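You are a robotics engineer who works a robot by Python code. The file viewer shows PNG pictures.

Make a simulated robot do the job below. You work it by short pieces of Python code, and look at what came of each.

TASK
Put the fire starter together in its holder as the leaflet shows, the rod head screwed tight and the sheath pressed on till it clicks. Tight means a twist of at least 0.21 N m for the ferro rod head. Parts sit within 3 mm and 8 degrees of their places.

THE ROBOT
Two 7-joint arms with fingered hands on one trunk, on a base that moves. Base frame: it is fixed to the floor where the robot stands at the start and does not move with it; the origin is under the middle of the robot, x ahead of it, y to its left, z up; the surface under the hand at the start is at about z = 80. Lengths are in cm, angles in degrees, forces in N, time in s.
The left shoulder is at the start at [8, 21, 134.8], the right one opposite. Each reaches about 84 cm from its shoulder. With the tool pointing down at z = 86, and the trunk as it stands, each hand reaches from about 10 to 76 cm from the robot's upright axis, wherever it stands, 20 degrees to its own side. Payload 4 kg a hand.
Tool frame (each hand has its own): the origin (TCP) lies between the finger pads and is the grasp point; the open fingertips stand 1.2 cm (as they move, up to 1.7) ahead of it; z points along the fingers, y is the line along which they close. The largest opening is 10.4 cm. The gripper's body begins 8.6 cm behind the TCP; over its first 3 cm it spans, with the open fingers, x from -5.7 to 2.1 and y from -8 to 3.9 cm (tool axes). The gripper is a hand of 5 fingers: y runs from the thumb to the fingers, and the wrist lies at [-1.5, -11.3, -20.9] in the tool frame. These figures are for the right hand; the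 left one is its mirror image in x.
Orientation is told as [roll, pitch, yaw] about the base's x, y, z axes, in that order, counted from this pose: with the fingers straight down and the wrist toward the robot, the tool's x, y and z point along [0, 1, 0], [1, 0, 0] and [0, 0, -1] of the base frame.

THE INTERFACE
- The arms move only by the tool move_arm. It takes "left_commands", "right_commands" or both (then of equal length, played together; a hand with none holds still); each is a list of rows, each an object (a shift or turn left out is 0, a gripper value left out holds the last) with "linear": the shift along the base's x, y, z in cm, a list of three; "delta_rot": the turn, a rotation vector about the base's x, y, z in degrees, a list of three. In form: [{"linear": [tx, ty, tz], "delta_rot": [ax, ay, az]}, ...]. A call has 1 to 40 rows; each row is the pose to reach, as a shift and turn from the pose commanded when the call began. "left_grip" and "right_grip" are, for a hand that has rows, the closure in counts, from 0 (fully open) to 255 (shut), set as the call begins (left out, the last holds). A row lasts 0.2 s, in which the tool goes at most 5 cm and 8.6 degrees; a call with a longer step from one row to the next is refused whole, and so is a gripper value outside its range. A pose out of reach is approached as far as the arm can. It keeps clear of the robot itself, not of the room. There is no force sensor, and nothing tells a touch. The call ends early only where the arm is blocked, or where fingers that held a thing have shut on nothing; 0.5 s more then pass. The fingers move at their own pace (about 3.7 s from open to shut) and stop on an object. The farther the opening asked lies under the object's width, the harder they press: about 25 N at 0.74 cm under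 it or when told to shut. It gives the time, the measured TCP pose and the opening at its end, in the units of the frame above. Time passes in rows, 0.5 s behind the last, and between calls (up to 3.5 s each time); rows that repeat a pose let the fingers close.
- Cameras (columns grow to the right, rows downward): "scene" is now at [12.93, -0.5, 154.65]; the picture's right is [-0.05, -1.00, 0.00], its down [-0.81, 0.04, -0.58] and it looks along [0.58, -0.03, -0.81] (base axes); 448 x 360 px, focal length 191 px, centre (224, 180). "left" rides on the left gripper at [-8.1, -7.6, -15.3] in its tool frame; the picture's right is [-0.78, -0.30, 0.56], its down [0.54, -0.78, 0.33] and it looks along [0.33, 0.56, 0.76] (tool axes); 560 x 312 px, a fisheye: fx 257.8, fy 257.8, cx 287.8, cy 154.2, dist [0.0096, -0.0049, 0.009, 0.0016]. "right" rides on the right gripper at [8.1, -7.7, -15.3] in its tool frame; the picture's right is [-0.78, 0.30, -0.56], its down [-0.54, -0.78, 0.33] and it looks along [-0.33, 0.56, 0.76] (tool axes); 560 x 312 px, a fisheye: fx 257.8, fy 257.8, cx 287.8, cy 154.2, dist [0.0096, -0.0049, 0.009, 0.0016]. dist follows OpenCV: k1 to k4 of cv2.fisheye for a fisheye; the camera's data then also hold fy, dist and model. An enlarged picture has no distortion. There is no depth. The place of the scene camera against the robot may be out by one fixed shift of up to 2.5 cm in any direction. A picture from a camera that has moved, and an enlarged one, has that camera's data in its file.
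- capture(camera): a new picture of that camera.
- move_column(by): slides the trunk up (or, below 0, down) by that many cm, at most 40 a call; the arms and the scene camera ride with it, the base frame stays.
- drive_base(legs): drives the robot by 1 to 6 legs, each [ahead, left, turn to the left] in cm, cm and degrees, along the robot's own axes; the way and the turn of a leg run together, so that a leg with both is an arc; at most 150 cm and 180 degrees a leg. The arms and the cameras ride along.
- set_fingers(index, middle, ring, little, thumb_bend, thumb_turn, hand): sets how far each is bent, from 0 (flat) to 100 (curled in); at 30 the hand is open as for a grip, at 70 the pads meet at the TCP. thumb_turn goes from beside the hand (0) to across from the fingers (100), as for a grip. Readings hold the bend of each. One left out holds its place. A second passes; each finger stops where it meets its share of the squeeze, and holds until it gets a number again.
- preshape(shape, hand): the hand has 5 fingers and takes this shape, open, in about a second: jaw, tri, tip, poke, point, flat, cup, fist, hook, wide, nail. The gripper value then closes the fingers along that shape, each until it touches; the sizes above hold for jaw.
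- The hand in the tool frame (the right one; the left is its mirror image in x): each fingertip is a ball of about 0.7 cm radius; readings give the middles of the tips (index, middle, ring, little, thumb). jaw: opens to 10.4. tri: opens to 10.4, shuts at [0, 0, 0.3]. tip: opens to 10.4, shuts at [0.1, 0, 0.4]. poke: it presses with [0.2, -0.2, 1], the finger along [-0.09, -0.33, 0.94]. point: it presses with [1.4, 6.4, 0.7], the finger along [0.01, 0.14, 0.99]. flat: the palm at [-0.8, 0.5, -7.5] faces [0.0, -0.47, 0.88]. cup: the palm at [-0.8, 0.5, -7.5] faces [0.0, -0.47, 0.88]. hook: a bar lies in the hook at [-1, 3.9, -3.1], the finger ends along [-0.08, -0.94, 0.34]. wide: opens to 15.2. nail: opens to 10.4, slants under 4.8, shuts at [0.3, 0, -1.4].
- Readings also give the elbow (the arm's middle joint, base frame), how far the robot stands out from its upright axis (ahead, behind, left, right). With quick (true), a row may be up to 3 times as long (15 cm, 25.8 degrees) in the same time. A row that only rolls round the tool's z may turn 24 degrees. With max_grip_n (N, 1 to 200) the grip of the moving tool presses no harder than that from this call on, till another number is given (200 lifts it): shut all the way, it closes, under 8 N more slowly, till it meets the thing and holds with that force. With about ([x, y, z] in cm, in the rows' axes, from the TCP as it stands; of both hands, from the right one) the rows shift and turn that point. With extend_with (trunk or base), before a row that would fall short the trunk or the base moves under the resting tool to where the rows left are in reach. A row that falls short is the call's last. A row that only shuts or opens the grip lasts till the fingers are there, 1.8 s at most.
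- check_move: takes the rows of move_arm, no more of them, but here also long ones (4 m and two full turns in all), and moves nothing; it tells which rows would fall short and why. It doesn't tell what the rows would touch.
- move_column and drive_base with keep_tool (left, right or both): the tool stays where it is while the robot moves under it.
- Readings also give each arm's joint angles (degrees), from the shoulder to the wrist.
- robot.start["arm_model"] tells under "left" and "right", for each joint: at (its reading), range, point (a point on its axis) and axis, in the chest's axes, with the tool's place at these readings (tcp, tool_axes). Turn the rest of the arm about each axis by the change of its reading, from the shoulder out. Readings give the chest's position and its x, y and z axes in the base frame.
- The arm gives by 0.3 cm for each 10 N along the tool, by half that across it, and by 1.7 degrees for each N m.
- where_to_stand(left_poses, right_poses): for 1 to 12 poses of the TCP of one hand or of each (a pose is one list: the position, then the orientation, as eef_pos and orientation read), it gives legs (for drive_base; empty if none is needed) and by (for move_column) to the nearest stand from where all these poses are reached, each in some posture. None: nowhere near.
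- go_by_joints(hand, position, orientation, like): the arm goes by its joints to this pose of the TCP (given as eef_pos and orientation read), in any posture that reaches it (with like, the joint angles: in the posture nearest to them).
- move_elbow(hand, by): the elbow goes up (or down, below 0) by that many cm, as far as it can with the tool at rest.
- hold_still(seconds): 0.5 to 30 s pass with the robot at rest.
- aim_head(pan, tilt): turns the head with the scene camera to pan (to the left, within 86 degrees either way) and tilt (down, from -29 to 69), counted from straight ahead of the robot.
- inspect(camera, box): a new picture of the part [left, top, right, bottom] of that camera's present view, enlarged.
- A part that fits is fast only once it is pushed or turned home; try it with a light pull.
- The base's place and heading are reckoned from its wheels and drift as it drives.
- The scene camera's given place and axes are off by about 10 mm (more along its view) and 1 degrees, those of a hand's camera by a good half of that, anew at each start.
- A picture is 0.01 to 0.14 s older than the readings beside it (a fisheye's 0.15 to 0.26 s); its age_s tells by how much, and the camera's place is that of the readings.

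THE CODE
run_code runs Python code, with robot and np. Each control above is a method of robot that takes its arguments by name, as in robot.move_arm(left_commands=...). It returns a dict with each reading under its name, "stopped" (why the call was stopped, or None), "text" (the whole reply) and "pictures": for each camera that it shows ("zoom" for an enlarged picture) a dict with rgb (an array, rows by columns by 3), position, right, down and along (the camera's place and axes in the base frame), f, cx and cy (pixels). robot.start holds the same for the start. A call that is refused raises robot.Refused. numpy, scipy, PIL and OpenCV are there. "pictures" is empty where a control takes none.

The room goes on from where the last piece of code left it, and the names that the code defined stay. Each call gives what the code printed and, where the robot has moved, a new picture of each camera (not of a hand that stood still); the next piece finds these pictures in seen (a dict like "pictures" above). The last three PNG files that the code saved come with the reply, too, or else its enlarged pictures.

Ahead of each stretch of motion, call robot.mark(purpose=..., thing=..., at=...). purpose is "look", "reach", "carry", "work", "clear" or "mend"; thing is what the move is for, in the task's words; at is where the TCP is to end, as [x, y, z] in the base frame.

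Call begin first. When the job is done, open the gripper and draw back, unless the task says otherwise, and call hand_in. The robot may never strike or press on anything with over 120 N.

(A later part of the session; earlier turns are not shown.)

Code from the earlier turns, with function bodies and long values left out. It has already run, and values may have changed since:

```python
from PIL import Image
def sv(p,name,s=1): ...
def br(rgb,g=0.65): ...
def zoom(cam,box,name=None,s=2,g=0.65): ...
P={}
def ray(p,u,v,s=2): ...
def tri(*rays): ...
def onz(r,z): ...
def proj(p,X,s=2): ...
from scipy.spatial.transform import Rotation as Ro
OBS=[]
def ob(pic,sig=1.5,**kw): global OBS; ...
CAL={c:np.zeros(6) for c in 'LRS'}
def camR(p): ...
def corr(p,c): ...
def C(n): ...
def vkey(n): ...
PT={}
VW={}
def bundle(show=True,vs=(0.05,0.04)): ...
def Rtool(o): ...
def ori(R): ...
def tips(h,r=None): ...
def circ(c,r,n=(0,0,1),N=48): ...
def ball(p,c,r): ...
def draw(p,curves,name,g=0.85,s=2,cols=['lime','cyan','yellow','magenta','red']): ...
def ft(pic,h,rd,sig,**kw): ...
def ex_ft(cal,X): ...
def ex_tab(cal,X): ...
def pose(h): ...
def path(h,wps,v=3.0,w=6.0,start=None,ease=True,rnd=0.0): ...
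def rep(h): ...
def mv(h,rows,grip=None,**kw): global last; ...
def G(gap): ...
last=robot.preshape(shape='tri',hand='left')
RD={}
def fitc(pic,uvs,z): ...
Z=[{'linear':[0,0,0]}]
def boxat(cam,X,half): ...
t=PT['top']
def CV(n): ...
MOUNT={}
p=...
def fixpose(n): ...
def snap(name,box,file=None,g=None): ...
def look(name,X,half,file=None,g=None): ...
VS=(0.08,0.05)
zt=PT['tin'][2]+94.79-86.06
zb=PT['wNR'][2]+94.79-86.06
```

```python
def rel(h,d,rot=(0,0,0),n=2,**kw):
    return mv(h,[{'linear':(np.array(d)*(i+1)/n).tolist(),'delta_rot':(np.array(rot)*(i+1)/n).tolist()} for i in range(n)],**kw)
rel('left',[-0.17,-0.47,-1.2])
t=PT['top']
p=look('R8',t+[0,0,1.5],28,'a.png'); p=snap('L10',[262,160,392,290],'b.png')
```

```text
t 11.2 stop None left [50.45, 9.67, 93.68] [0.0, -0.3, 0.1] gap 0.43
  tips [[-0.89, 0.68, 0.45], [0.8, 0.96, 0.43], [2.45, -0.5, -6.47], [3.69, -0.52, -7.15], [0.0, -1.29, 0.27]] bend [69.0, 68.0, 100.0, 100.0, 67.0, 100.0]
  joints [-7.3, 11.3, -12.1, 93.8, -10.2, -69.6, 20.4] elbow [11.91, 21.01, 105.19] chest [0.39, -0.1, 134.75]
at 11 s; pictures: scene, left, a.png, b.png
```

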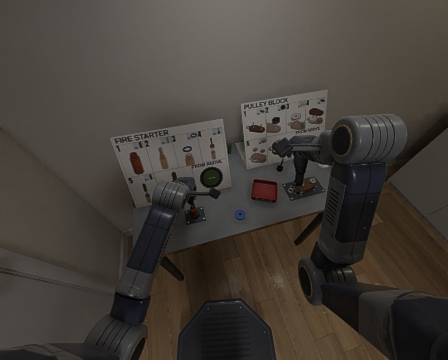

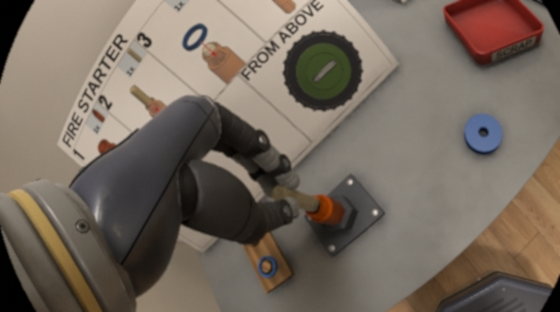

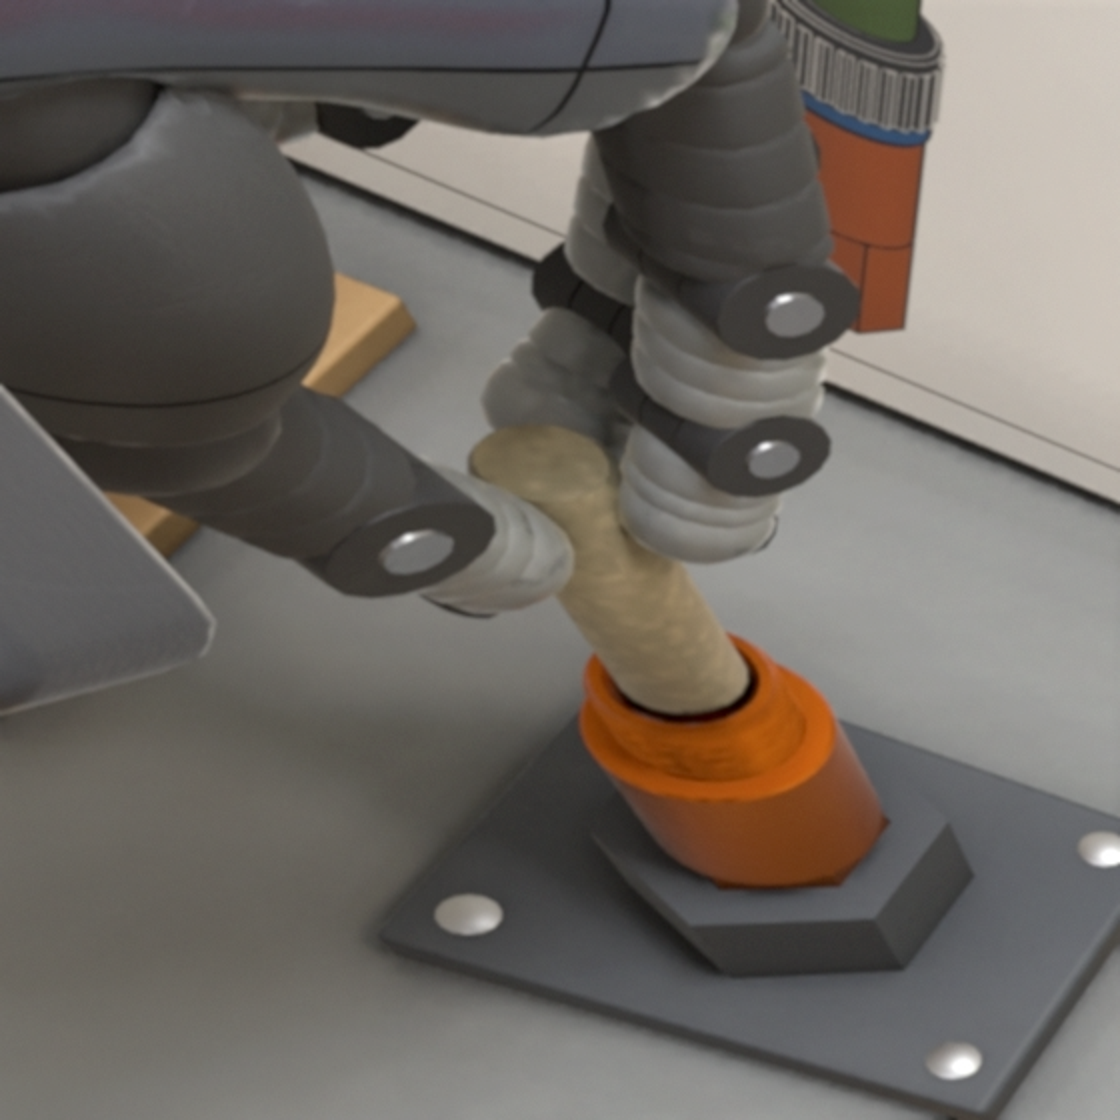

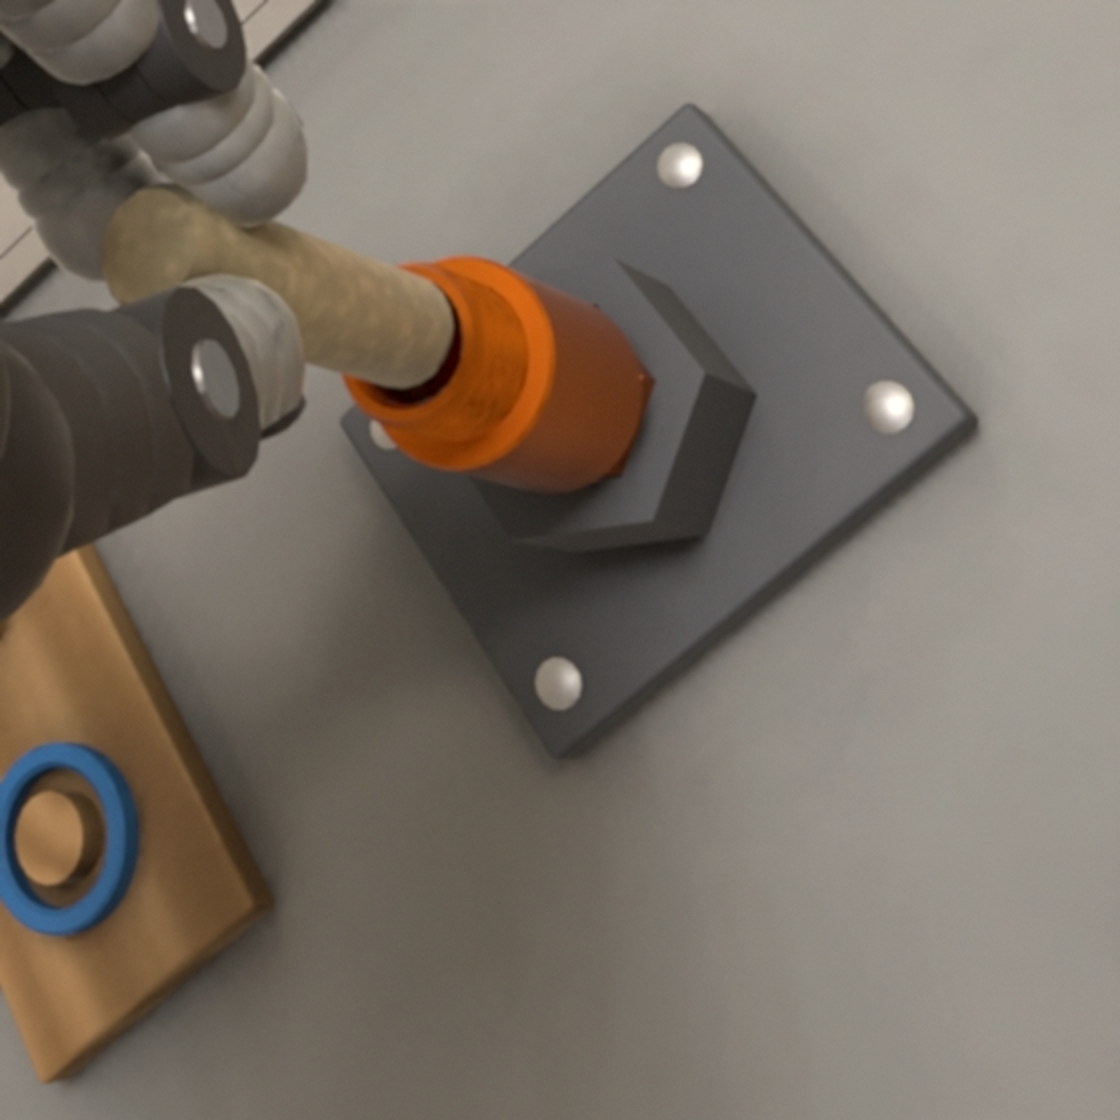

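```python
p=snap('L11',[262,160,392,290],'b.png'); print(P['L11']['age_s'],P['L11']['raw'][0],P['L10']['raw'][0])
import cv2
a=cv2.cvtColor(P['L10']['rgb'],cv2.COLOR_RGB2GRAY)[30:400,250:520].astype(np.float32);b=cv2.cvtColor(P['L11']['rgb'],cv2.COLOR_RGB2GRAY)[30:400,250:520].astype(np.float32)
print(cv2.phaseCorrelate(a,b))
r=robot.capture(camera='left'); print(r.keys(), r['text'])
ob('L10',2,sFR=(680,164),sNR=(889,407),sNL=(558,683),hA=(707,372),hB=(652,521),peg=(50,838),wNR=(256,903))
ob('R8',2,sNL=(469,915),sNR=(953,1060),hB=(690,926),hA=(873,918))
p=C('L10')
for o in OBS:
    if o[0]=='L10': print(o[1],(proj(p,PT[o[1]])-o[2:4]).round(1))
```

```text
0.235 [ 42.7    1.42 108.83] [ 42.7    1.42 108.83]
((-0.01076928611820449, 0.4934892381282623), 1.0814621015383874)
dict_keys(['stopped', 'text', 'taken', 'pictures']) taken
sFR [ 9.5 14.7]
sNR [ 9.7 15.4]
sNL [ 8. 16.]
hA [ 9.4 15.6]
hB [ 9.5 15.5]
peg [ 2.8 14. ]
wNR [ 3.8 16.3]
at 11 s; pictures: b.png
```

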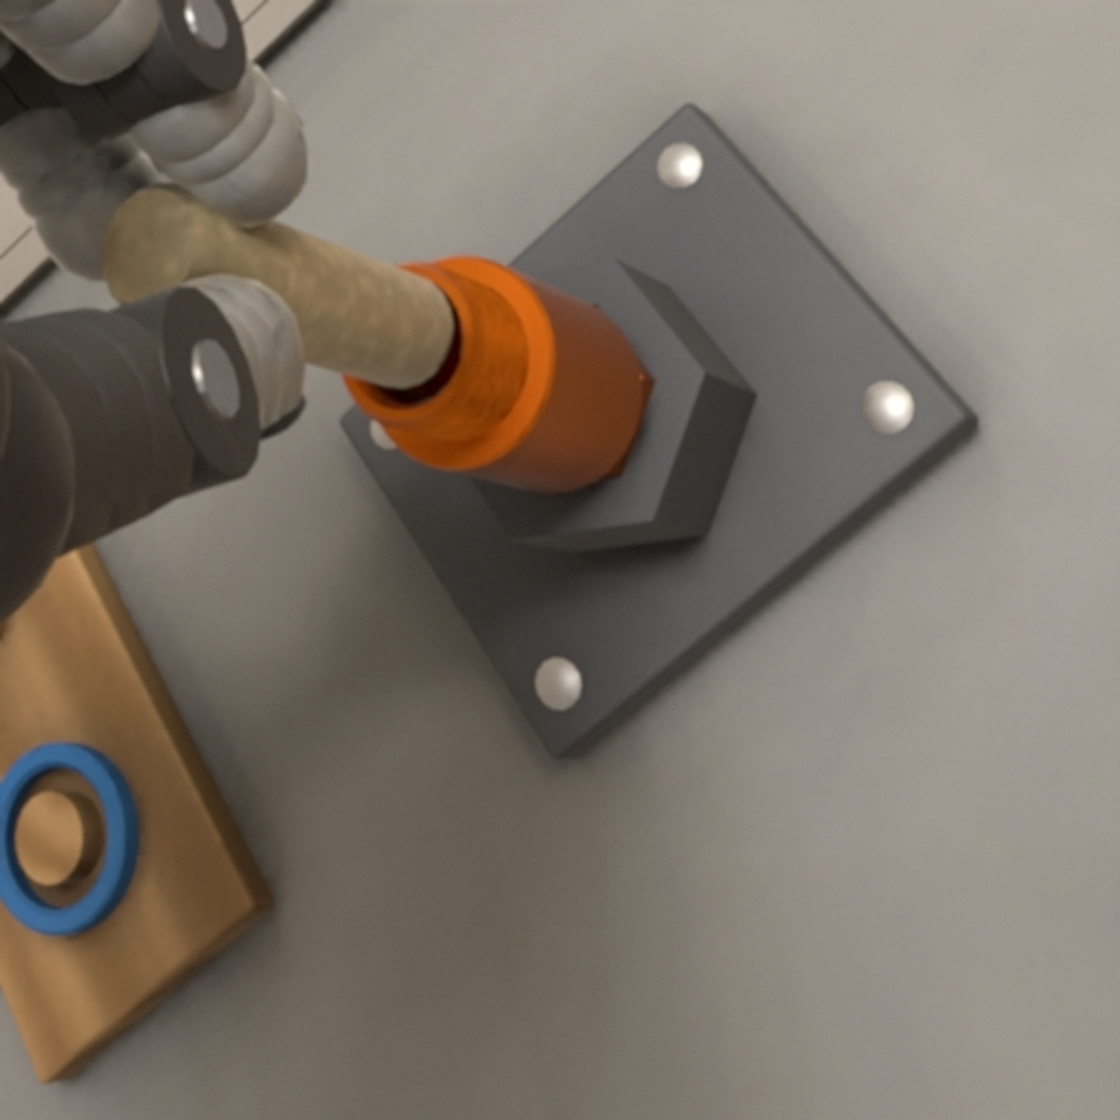

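```python
def setpose(w):
    for n in P:
        if n[0]=='S': continue
        fixpose(n); p=P[n]; R=camR(p); Rr=p['raw'][1]
        Rm=Ro.from_rotvec(w*Ro.from_matrix(Rr@R.T).as_rotvec()).as_matrix()@R
        p['position']=(1-w)*p['position']+w*p['raw'][0]; p['right'],p['down'],p['along']=Rm.T
for w in (0,1):
    setpose(w); VW.clear(); VS=(0.12,0.08)
    bundle(show=['top','peg','tin','sNL','b1BR','wNR'],vs=VS)
    for k,v in VW.items(): print(k[0],np.array(k[1:]),v.round(2))
    for n in('L0','L4','L6','L8','L10'):
        p=CV(n); Rt=camR(p)@Ro.from_rotvec(np.radians(CAL['L'][:3])).as_matrix().T@MOUNT['L'][1].T
        print(n,'TCP by vision',(p['position']-camR(p)@CAL['L'][3:]-Rt@MOUNT['L'][0]).round(2),ori(Rt).round(2),'read',RD[n]['left_eef_pos'],RD[n]['left_orientation'])
    print('bottom',tri(ray(CV('L10'),410,336),ray(CV('R8'),682,677)),'top',tri(ray(CV('L10'),154,248),ray(CV('R8'),540,463)))
```

```text
L [-0.47  0.55  0.12  0.14  0.56  0.22] +- [0.16 0.17 0.17 0.07 0.07 0.14]
R [ 0.11 -0.54 -0.27 -0.36  0.13  0.5 ] +- [0.2  0.18 0.14 0.1  0.11 0.15]
S [ 0.6   0.07  0.19 -0.78 -0.85  2.73] +- [0.24 0.23 0.19 0.29 0.29 0.19]
b1BR [64.19 -6.04 80.27] [0.16 0.09 0.21]
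peg [48.81 22.12 81.29] [0.11 0.1  0.19]
sNL [47.62 12.82 80.74] [0.1  0.09 0.18]
tin [53.38 23.1  86.18] [0.11 0.1  0.18]
top [50.65 10.22 87.72] [0.1  0.08 0.16]
wNR [46.66 19.03 80.65] [0.1  0.1  0.19]
cost 39.31961182926547 197
L [ 34.89  11.69 128.59] [ 0.    0.04  0.01  0.03  0.01 -0.03]
L [ 42.67   1.38 109.01] [-0.12  0.05  0.09  0.05  0.09 -0.07]
L [ 42.89   1.89 110.18] [-0.03 -0.15  0.01 -0.25  0.05  0.06]
L [ 45.46  14.56 105.38] [ 0.04  0.02 -0.14 -0.01 -0.1   0.04]
L [ 45.5   14.75 101.46] [ 0.04  0.04  0.02  0.06 -0.02  0.01]
R [ 38.35 -11.35 128.75] [ 0.01 -0.02 -0.03  0.01 -0.    0.01]
R [ 38.39 -11.36 128.8 ] [-0.    0.01  0.02  0.01  0.   -0.  ]
R [ 38.4  -11.37 128.8 ] [ 0.01  0.01 -0.01  0.01  0.   -0.  ]
S [ 12.93  -0.5  154.65] [ 0.02  0.    0.01 -0.   -0.    0.  ]
L0 TCP by vision [ 42.57  19.91 113.19] [-0.12  0.02 -0.02] read [42.6, 19.94, 113.2] [-0.1, 0.0, 0.0]
L4 TCP by vision [53.28 22.77 90.  ] [-0.1   0.03 -0.03] read [53.16, 22.82, 89.99] [0.0, 0.1, -0.1]
L6 TCP by vision [53.2  22.93 86.02] [-0.13  0.09 -0.05] read [53.18, 23.0, 86.06] [-0.1, 0.1, 0.0]
L8 TCP by vision [50.66 10.45 94.89] [0.13 0.04 0.05] read [50.57, 10.17, 94.79] [0.0, 0.1, 0.0]
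L10 TCP by vision [50.3   9.66 93.65] [ 0.04 -0.15  0.08] read [50.45, 9.67, 93.68] [0.0, -0.3, 0.1]
bottom (array([50.56, 10.01, 88.04]), [0.03, 0.03]) top (array([50.53, 10.06, 93.42]), [0.03, 0.03])
L [-0.47  0.46  0.16  0.21  0.58  0.18] +- [0.16 0.17 0.17 0.07 0.07 0.14]
R [ 0.19 -0.56 -0.13 -0.35  0.16  0.53] +- [0.2  0.18 0.15 0.1  0.11 0.15]
S [ 0.61  0.02  0.24 -0.68 -0.78  2.64] +- [0.24 0.23 0.19 0.29 0.29 0.19]
b1BR [64.22 -6.07 80.1 ] [0.17 0.09 0.22]
peg [48.82 22.19 81.11] [0.11 0.11 0.2 ]
sNL [47.62 12.85 80.57] [0.1  0.09 0.19]
tin [53.41 23.15 86.04] [0.12 0.11 0.18]
top [50.65 10.23 87.58] [0.1  0.08 0.17]
wNR [46.67 19.09 80.48] [0.1  0.1  0.19]
cost 41.36849661593954 197
L [ 34.89  11.69 128.59] [ 0.01  0.06  0.02  0.02  0.03 -0.02]
L [ 42.7    1.42 108.83] [-0.17 -0.01  0.07  0.01  0.07 -0.12]
L [ 42.93   2.04 110.13] [-0.04 -0.13 -0.03 -0.15  0.02  0.05]
L [ 45.52  14.56 105.48] [ 0.09 -0.01 -0.08  0.03 -0.03  0.19]
L [ 45.53  14.83 101.3 ] [ 0.05  0.09  0.03  0.04 -0.05 -0.05]
R [ 38.31 -11.47 128.73] [ 0.04  0.01  0.07  0.01 -0.03 -0.  ]
R [ 38.32 -11.47 128.73] [ 0.05  0.01  0.04  0.01 -0.03 -0.01]
R [ 38.35 -11.35 128.75] [-0.07 -0.02 -0.13  0.01  0.06  0.02]
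S [ 12.93  -0.5  154.65] [ 0.02  0.    0.01 -0.   -0.    0.  ]
L0 TCP by vision [ 42.56  19.92 113.18] [-0.13  0.03 -0.04] read [42.6, 19.94, 113.2] [-0.1, 0.0, 0.0]
L4 TCP by vision [53.33 22.82 89.92] [-0.11  0.11 -0.05] read [53.16, 22.82, 89.99] [0.0, 0.1, -0.1]
L6 TCP by vision [53.24 22.99 85.92] [-0.14  0.05 -0.05] read [53.18, 23.0, 86.06] [-0.1, 0.1, 0.0]
L8 TCP by vision [50.69 10.48 94.8 ] [0.06 0.05 0.01] read [50.57, 10.17, 94.79] [0.0, 0.1, 0.0]
L10 TCP by vision [50.33  9.69 93.53] [-0.01 -0.16  0.01] read [50.45, 9.67, 93.68] [0.0, -0.3, 0.1]
bottom (array([50.57, 10.04, 87.86]), [0.03, 0.03]) top (array([50.55, 10.09, 93.24]), [0.02, 0.02])
at 11 s; pictures: none, as the robot has not moved
```

```python
setpose(0.5)
p=look('S3',PT['top']+[0,0,-1],17,'a.png'); print(p['position'],p['along'],P['S0']['along'])
```

```text
[ 15.131   0.026 152.953] [ 0.588 -0.032 -0.808] [ 0.58  -0.031 -0.814]
at 11 s; pictures: a.png
```

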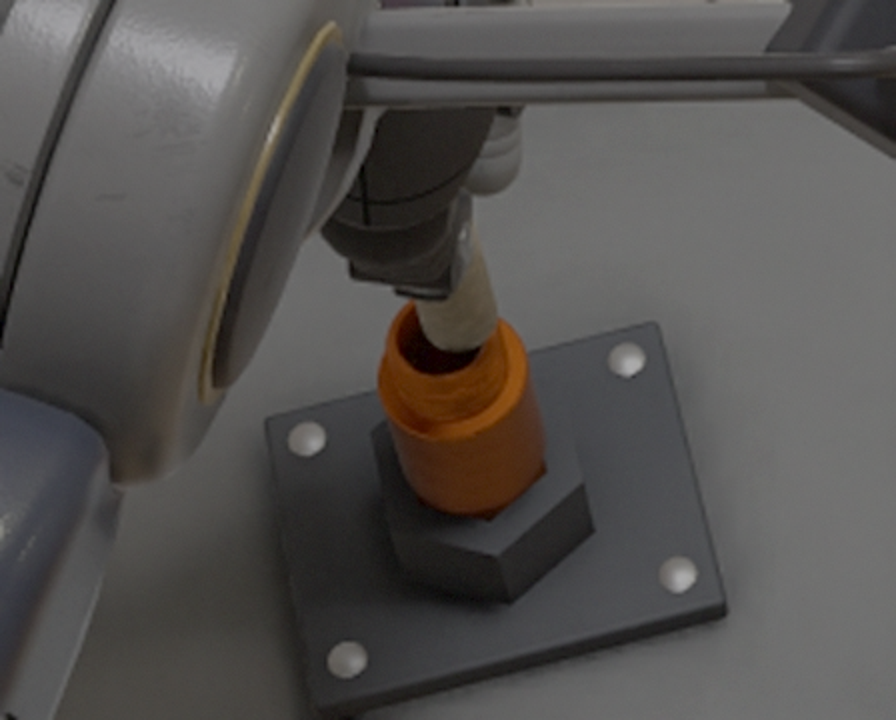

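```python
ob('S3',1.5,sFL=(307,438),sFR=(627,359),sNR=(678,574),sNL=(347,660),hB=(497,556))
VW.clear(); bundle(show=['top','peg','tin','sNL','b1BR','wNR'],vs=VS)
print(proj(CV('S3'),PT['top']),proj(CV('L10'),PT['top']),proj(CV('R8'),PT['top']))
b,e=tri(ray(CV('L10'),410,336),ray(CV('R8'),682,677),ray(CV('S3'),459,318)); print(b,e,b-PT['top'])
ims=[]
for n,c in(('L10',(410,336)),('R8',(682,677)),('S3',(459,318))):
    im=draw(CV(n),[circ(PT['top'],0.81),circ(b,0.6)],None,s=4); ims.append(im.crop((2*c[0]-220,2*c[1]-220,2*c[0]+220,2*c[1]+220)))
def cat(ims,f):
    o=Image.new('RGB',(sum(i.width for i in ims),max(i.height for i in ims)));x=0
    for i in ims:o.paste(i,(x,0));x+=i.width
    o.save(f)
cat(ims,'a.png')
```

```text
L [-0.47  0.5   0.14  0.17  0.57  0.19] +- [0.16 0.17 0.17 0.07 0.07 0.14]
R [ 0.15 -0.56 -0.2  -0.36  0.15  0.52] +- [0.2  0.18 0.14 0.1  0.11 0.15]
S [ 0.62  0.05  0.21 -0.75 -0.8   2.7 ] +- [0.22 0.22 0.18 0.28 0.28 0.18]
b1BR [64.2  -6.06 80.19] [0.16 0.09 0.22]
peg [48.81 22.15 81.21] [0.11 0.1  0.19]
sNL [47.61 12.83 80.66] [0.1  0.09 0.18]
tin [53.39 23.12 86.12] [0.11 0.1  0.18]
top [50.64 10.23 87.66] [0.1  0.08 0.17]
wNR [46.66 19.06 80.58] [0.1  0.1  0.19]
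cost 39.51187448605803 207
[442.1   335.804] [403.846 340.853] [678.667 677.218]
[50.4   9.77 88.55] [0.09, 0.04, 0.09] [-0.244 -0.456  0.892]
at 11 s; pictures: a.png
```

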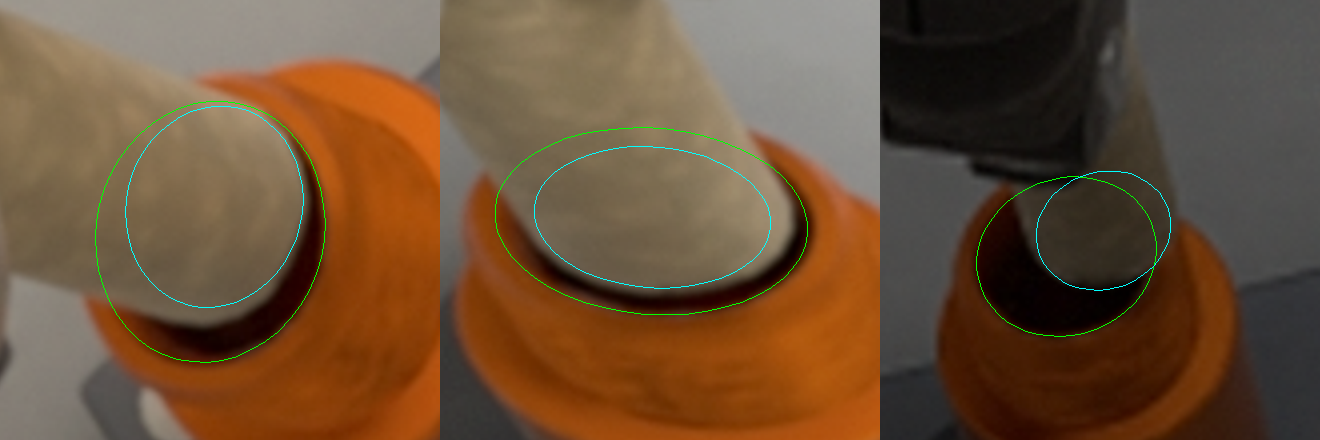

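```python
OBS[:]=[o for o in OBS if o[0] not in('L8','L9')]
VW.clear(); bundle(show=['top','peg','tin','sNL','b1BR','wNR'],vs=VS)
def settle():
    for _ in range(3): robot.capture(camera='scene')
robot.mark(purpose='carry',thing='tinder stick',at=[50.65,10.1,89.2])
mv('left',[{'linear':[0.2,0.3,-0.2]},{'linear':[0.29,0.43,-0.45]},{'linear':[0.29,0.43,-0.8]},{'linear':[0.29,0.43,-1.3]},{'linear':[0.29,0.43,-1.9]}])
settle()
t=PT['top']
look('R9',t+[0,0,1.5],28,'a.png'); snap('L12',[262,160,392,290],'b.png');look('S4',t+[0,0,-1],17,'c.png')
```

```text
L [-0.48  0.5   0.12  0.18  0.55  0.14] +- [0.17 0.17 0.17 0.07 0.07 0.14]
R [ 0.18 -0.54 -0.22 -0.38  0.13  0.46] +- [0.2  0.19 0.15 0.1  0.11 0.15]
S [ 0.64  0.04  0.18 -0.77 -0.79  2.72] +- [0.23 0.22 0.18 0.28 0.28 0.18]
b1BR [64.18 -6.   80.31] [0.17 0.09 0.22]
peg [48.78 22.15 81.3 ] [0.11 0.1  0.2 ]
sNL [47.6  12.84 80.75] [0.11 0.09 0.19]
tin [53.35 23.12 86.2 ] [0.12 0.1  0.18]
top [50.62 10.24 87.75] [0.1  0.08 0.17]
wNR [46.64 19.06 80.67] [0.11 0.1  0.19]
cost 31.241286889690024 181
t 12.5 stop None left [50.66, 10.13, 91.68] [0.0, -0.2, 0.1] gap 0.43
  tips [[-0.89, 0.68, 0.45], [0.8, 0.96, 0.43], [2.45, -0.5, -6.47], [3.69, -0.52, -7.15], [0.0, -1.29, 0.27]] bend [69.0, 68.0, 100.0, 100.0, 67.0, 100.0]
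  joints [-6.6, 10.4, -11.7, 90.8, -10.1, -65.7, 20.1] elbow [11.36, 20.96, 104.94] chest [0.37, -0.09, 134.75]
at 13 s; pictures: scene, left, a.png, b.png, c.png
```

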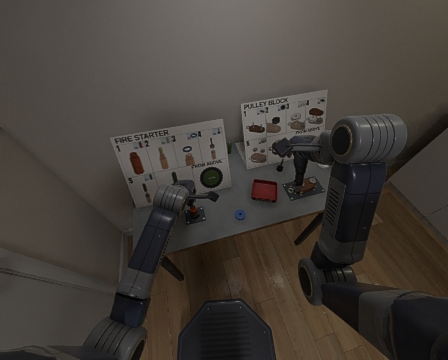

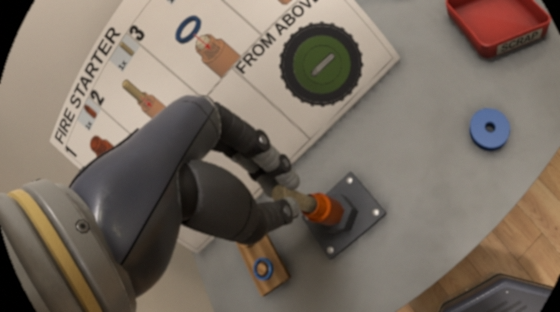

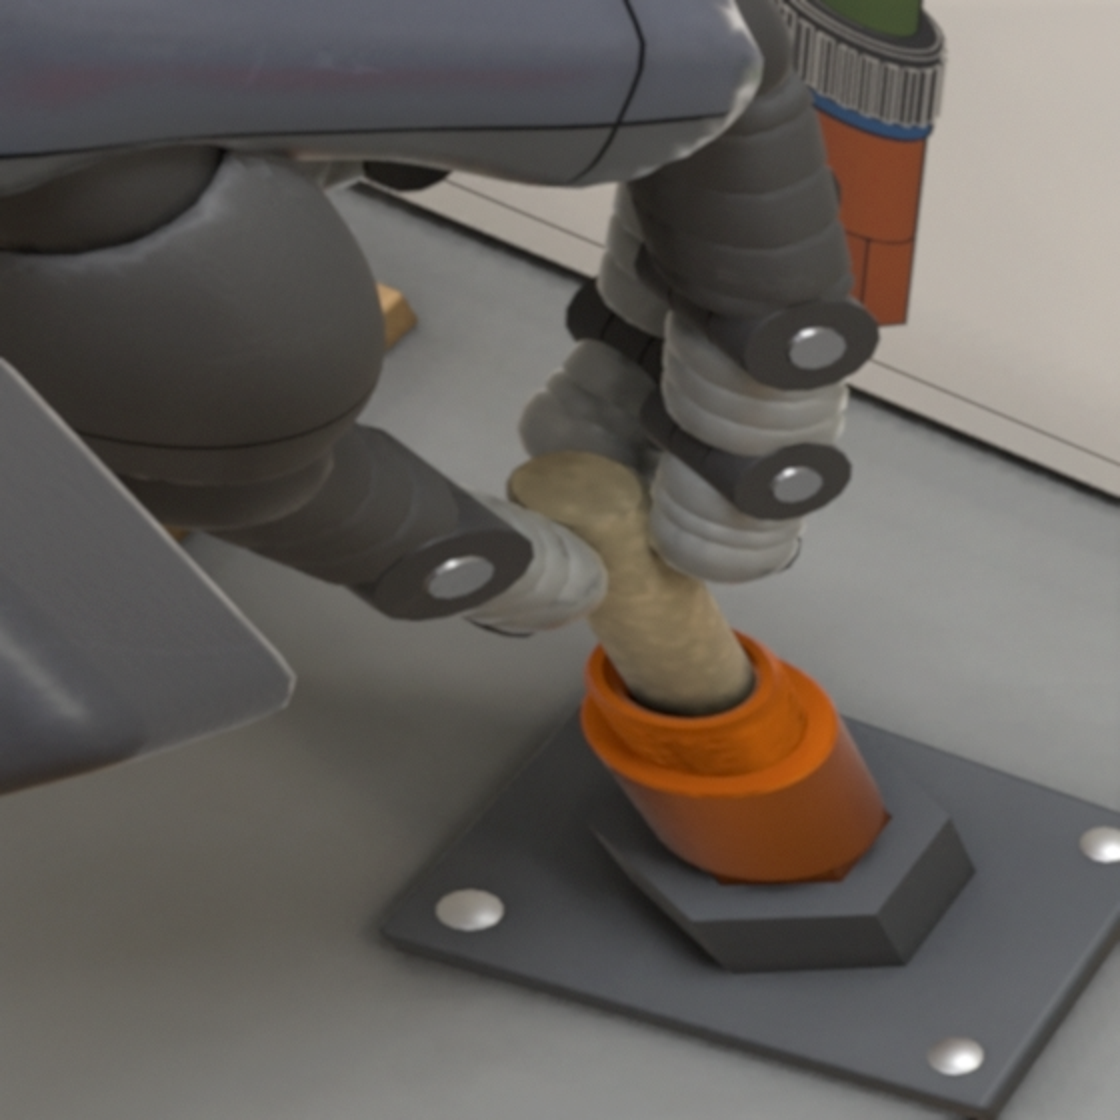

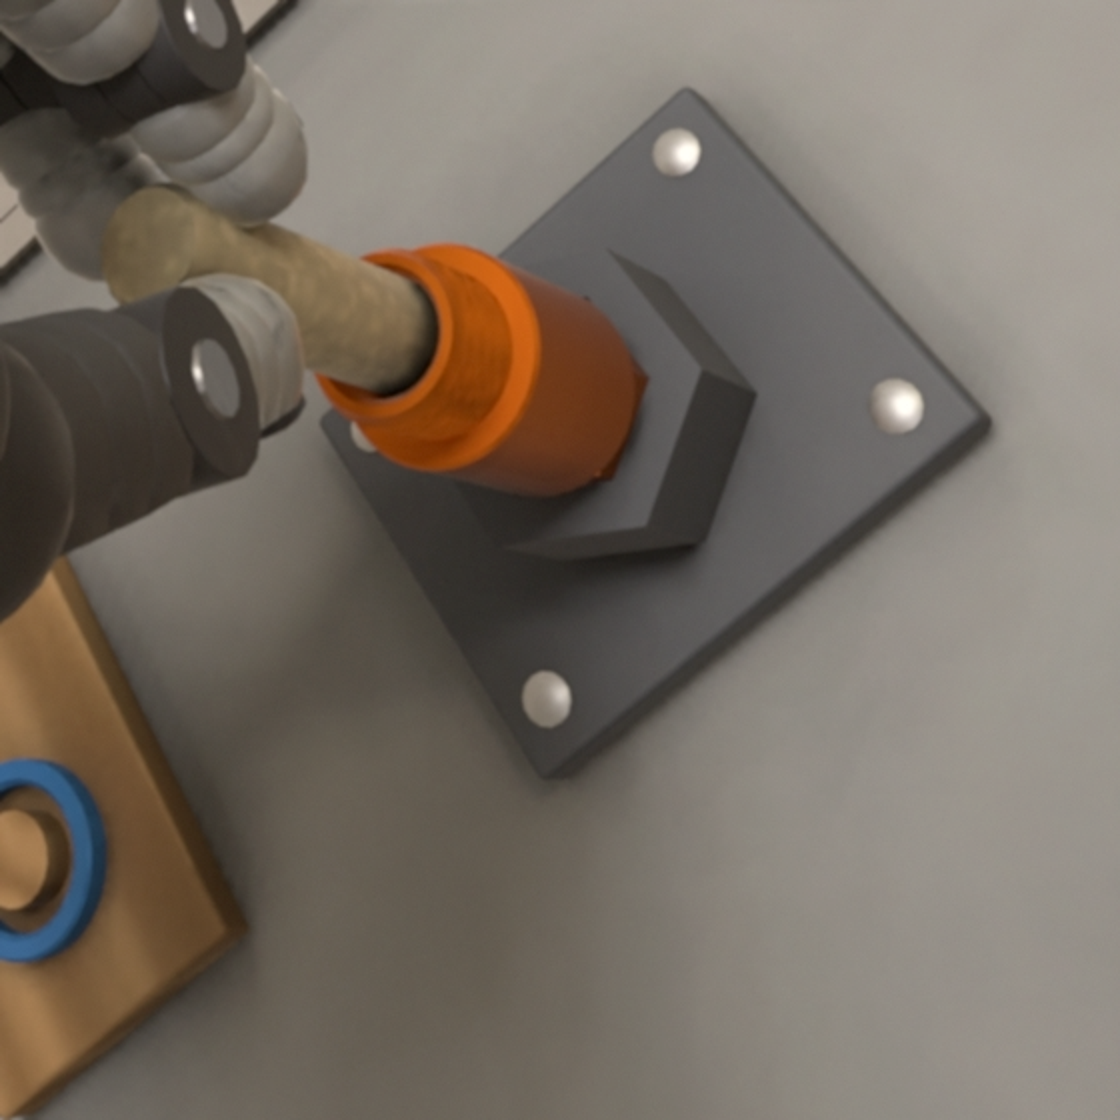

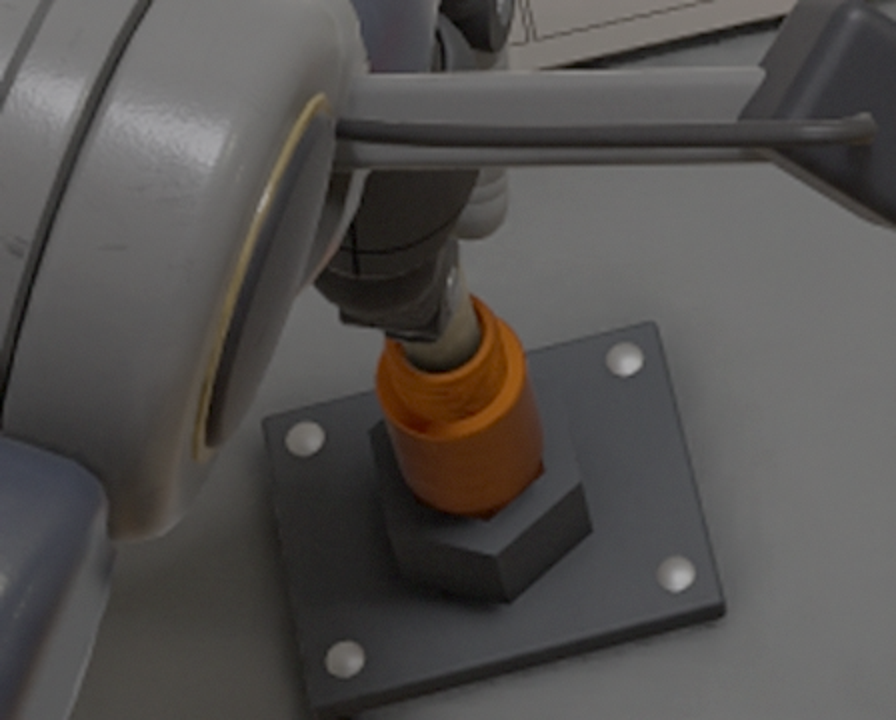

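```python
ob('L12',2,sFR=(677,152),sNR=(897,406),sNL=(547,699),hA=(701,368),hB=(646,526),wNR=(226,926))
rel('left',[0,0,-2.55],n=4)
robot.mark(purpose='clear',thing='tinder stick',at=[50.3,12.5,92.5])
mv('left',Z,grip=G(3.0))
mv('left',[{'linear':[0,0,1]},{'linear':[0,0.3,2.2]},{'linear':[-0.2,1.3,3.0]},{'linear':[-0.4,2.4,3.3]}],grip=G(7))
settle()
look('L13',t+[0,0,-1],60,'a.png'); look('R10',t+[0,0,-1],28,'b.png')
```

```text
t 13.8 stop None left [50.71, 10.13, 89.16] [0.0, -0.2, 0.1] gap 0.44
  tips [[-0.89, 0.68, 0.45], [0.77, 0.91, 0.39], [2.45, -0.5, -6.47], [3.69, -0.52, -7.15], [0.0, -1.29, 0.27]] bend [69.0, 68.0, 100.0, 100.0, 67.0, 100.0]
  joints [-6.6, 9.4, -11.7, 87.0, -10.7, -60.9, 20.9] elbow [10.87, 21.02, 105.02] chest [0.36, -0.1, 134.75]
t 15.3 stop None left [50.68, 10.11, 89.11] [0.0, -0.3, 0.1] gap 3.03
  tips [[-0.88, 2.22, 0.43], [0.78, 2.12, 0.33], [2.43, -0.69, -5.75], [3.7, -0.74, -6.33], [-0.1, -2.42, 0.3]] bend [58.0, 58.0, 97.0, 97.0, 58.0, 100.0]
  joints [-6.6, 9.3, -11.7, 87.0, -10.8, -60.8, 21.0] elbow [10.87, 21.02, 105.02] chest [0.38, -0.1, 134.75]
t 16.5 stop None left [50.22, 12.55, 92.44] [-0.1, -0.3, 0.0] gap 6.97
  tips [[-0.94, 4.23, 0.42], [0.79, 4.14, 0.48], [2.44, -0.77, -5.45], [3.55, -0.85, -6.23], [0.02, -4.36, 0.34]] bend [43.0, 43.0, 95.0, 96.0, 43.0, 99.0]
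  joints [-4.0, 8.8, -9.9, 94.0, -7.7, -66.3, 15.0] elbow [10.93, 21.35, 104.87] chest [0.36, -0.06, 134.75]
at 16 s; pictures: scene, left, a.png, b.png
```

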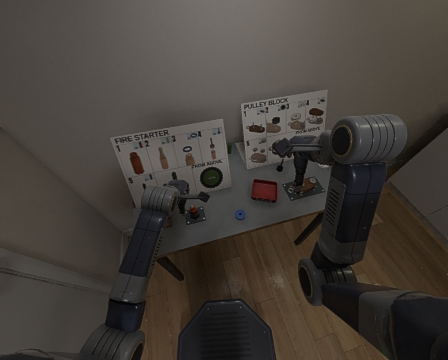

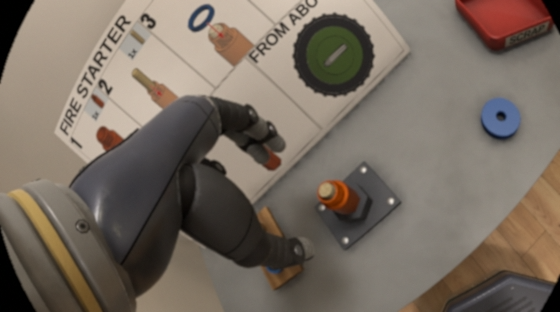

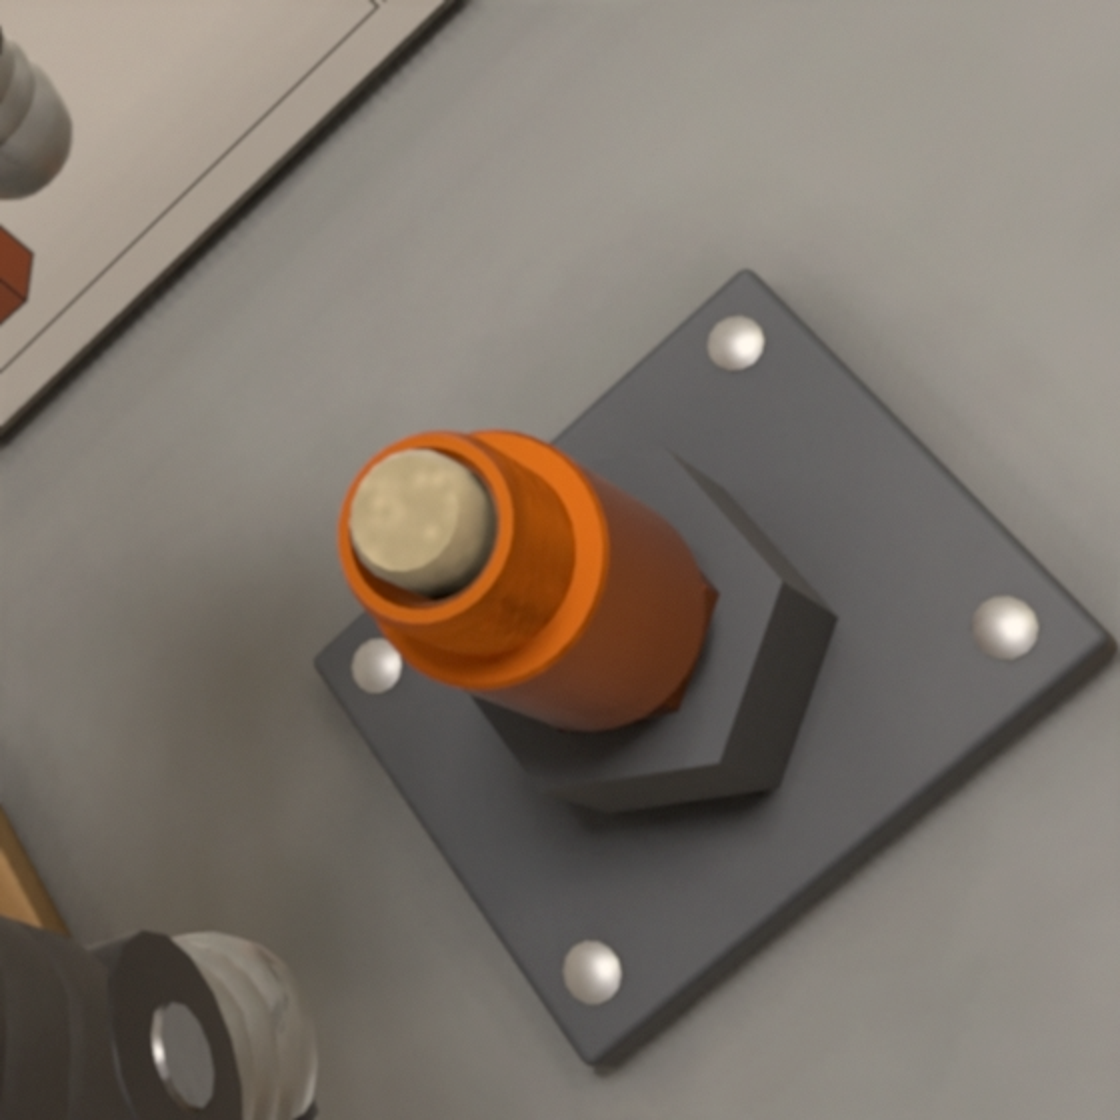

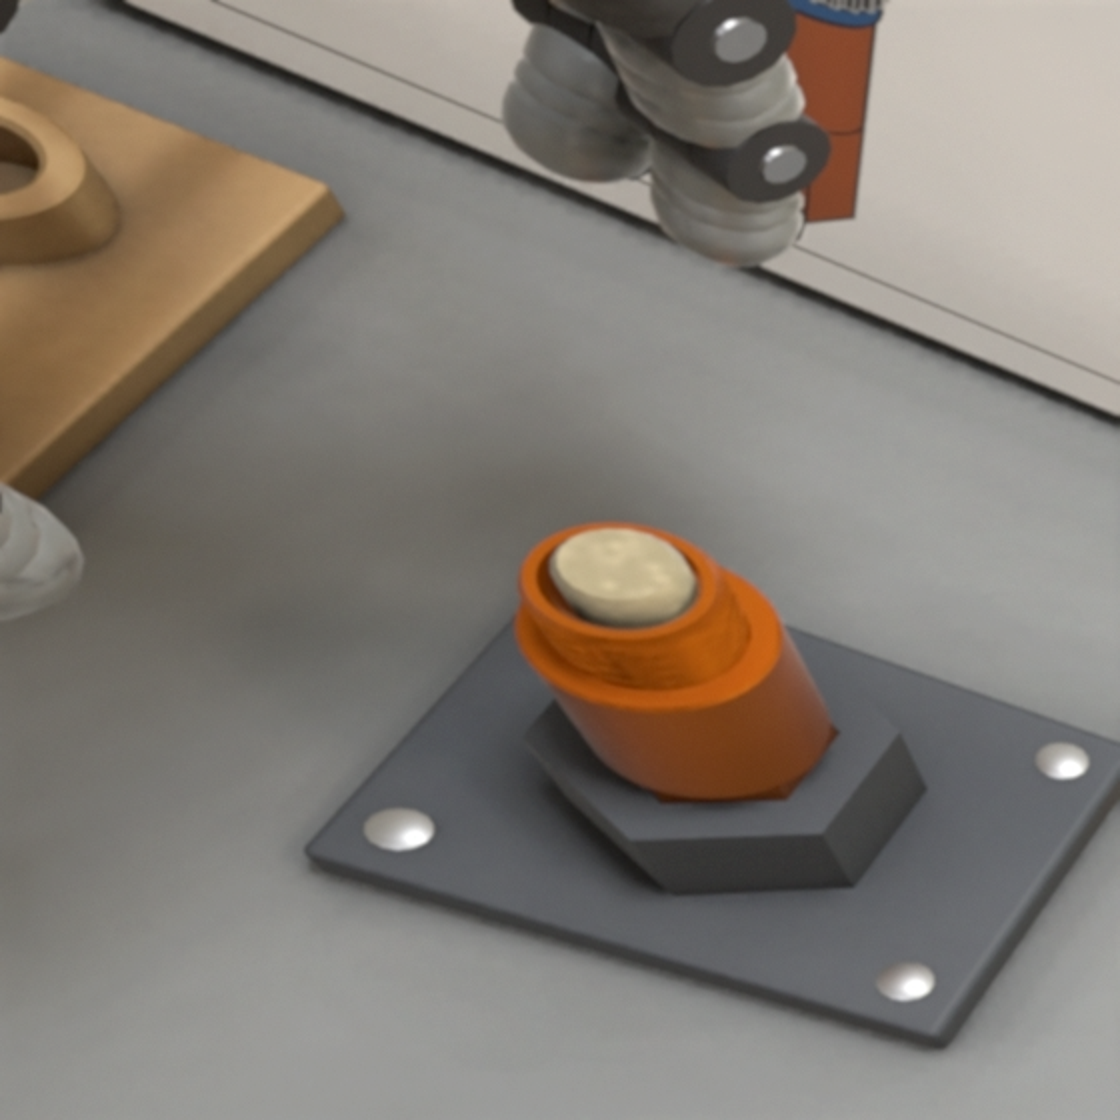

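```python
ob('L13',2,sFR=(736,342),sNR=(1005,627),sNL=(592,972),sFL=(377,665),hA=(781,582),hB=(720,762))
ob('R10',2,sNL=(399,829),sNR=(906,981),sFR=(1062,760),wFR=(326,184))
bundle(show=['top','peg','tin','sNL','b1BR','wNR'],vs=VS)
def fitc(pic,uvs,z):
    X=np.array([onz(ray(CV(pic),*uv),z)[:2] for uv in uvs]);A=np.c_[2*X,np.ones(len(X))];s=np.linalg.lstsq(A,(X**2).sum(1),rcond=None)[0]
    return s[:2].round(2),float(round(2*np.sqrt(s[2]+s[:2]@s[:2]),2))
zw=PT['wNR'][2]
print('ring out',fitc('L4',[(467,628),(588,497),(735,652),(612,785)],zw+0.2),fitc('L6',[(714,848),(860,688),(1035,875),(885,1037)],zw+0.2))
robot.mark(purpose='reach',thing='seal ring',at=[48.8,22.3,81.1])
last=robot.preshape(shape='nail',hand='left'); rep('left')
mv('left',path('left',[([49.2,19.5,90.5],[0,0,-16]),([48.85,22.35,86],[0,0,-25]),([48.85,22.35,83.5],None)],v=2.5,rnd=0.8),grip=G(4.0))
settle()
p=look('L14',PT['peg']+[0,0,1],70); draw(p,[ball(p,t_,0.7) for t_ in tips('left')],'a.png')
p=look('R11',PT['peg']+[0,0,1],24,'b.png')
```

```text
L [-0.51  0.47  0.18  0.19  0.52  0.04] +- [0.17 0.17 0.17 0.07 0.07 0.14]
R [ 0.12 -0.59 -0.24 -0.39  0.12  0.45] +- [0.19 0.18 0.14 0.1  0.1  0.15]
S [ 0.56 -0.01  0.22 -0.72 -0.84  2.7 ] +- [0.22 0.22 0.18 0.28 0.28 0.18]
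b1BR [64.06 -5.97 80.34] [0.17 0.09 0.22]
peg [48.71 22.18 81.34] [0.11 0.1  0.19]
sNL [47.51 12.87 80.8 ] [0.1  0.09 0.18]
tin [53.28 23.14 86.24] [0.11 0.1  0.18]
top [50.53 10.26 87.81] [0.1  0.08 0.17]
wNR [46.56 19.09 80.7 ] [0.1  0.1  0.19]
cost 50.98602407576121 213
ring out (array([48.72, 22.24]), 3.01) (array([48.74, 22.24]), 3.04)
t 17.4 stop None left [50.26, 12.54, 92.43] [0.0, -0.3, 0.1] gap 9.73
  tips [[-0.22, 5.83, 0.19], [1.02, -0.34, -4.23], [2.44, -0.77, -5.45], [3.55, -0.85, -6.23], [-0.01, -5.9, 0.11]] bend [31.0, 90.0, 95.0, 96.0, 30.0, 98.0]
  joints [-4.0, 8.8, -9.9, 93.9, -7.8, -66.3, 15.0] elbow [10.49, 21.13, 104.96] chest [0.38, -0.09, 134.75]
t 19.7 stop None left [48.67, 22.46, 83.5] [-0.1, 0.1, -25.0] gap 4.12
  tips [[-0.21, 2.7, -1.39], [0.82, -0.38, -4.71], [2.44, -0.77, -5.45], [3.58, -0.91, -6.1], [-0.17, -2.77, -1.57]] bend [65.0, 93.0, 95.0, 96.0, 43.0, 100.0]
  joints [13.4, 7.4, 0.4, 78.3, 26.4, -58.2, -47.4] elbow [9.72, 21.49, 104.85] chest [0.37, -0.06, 134.75]
at 20 s; pictures: scene, left, a.png, b.png
```

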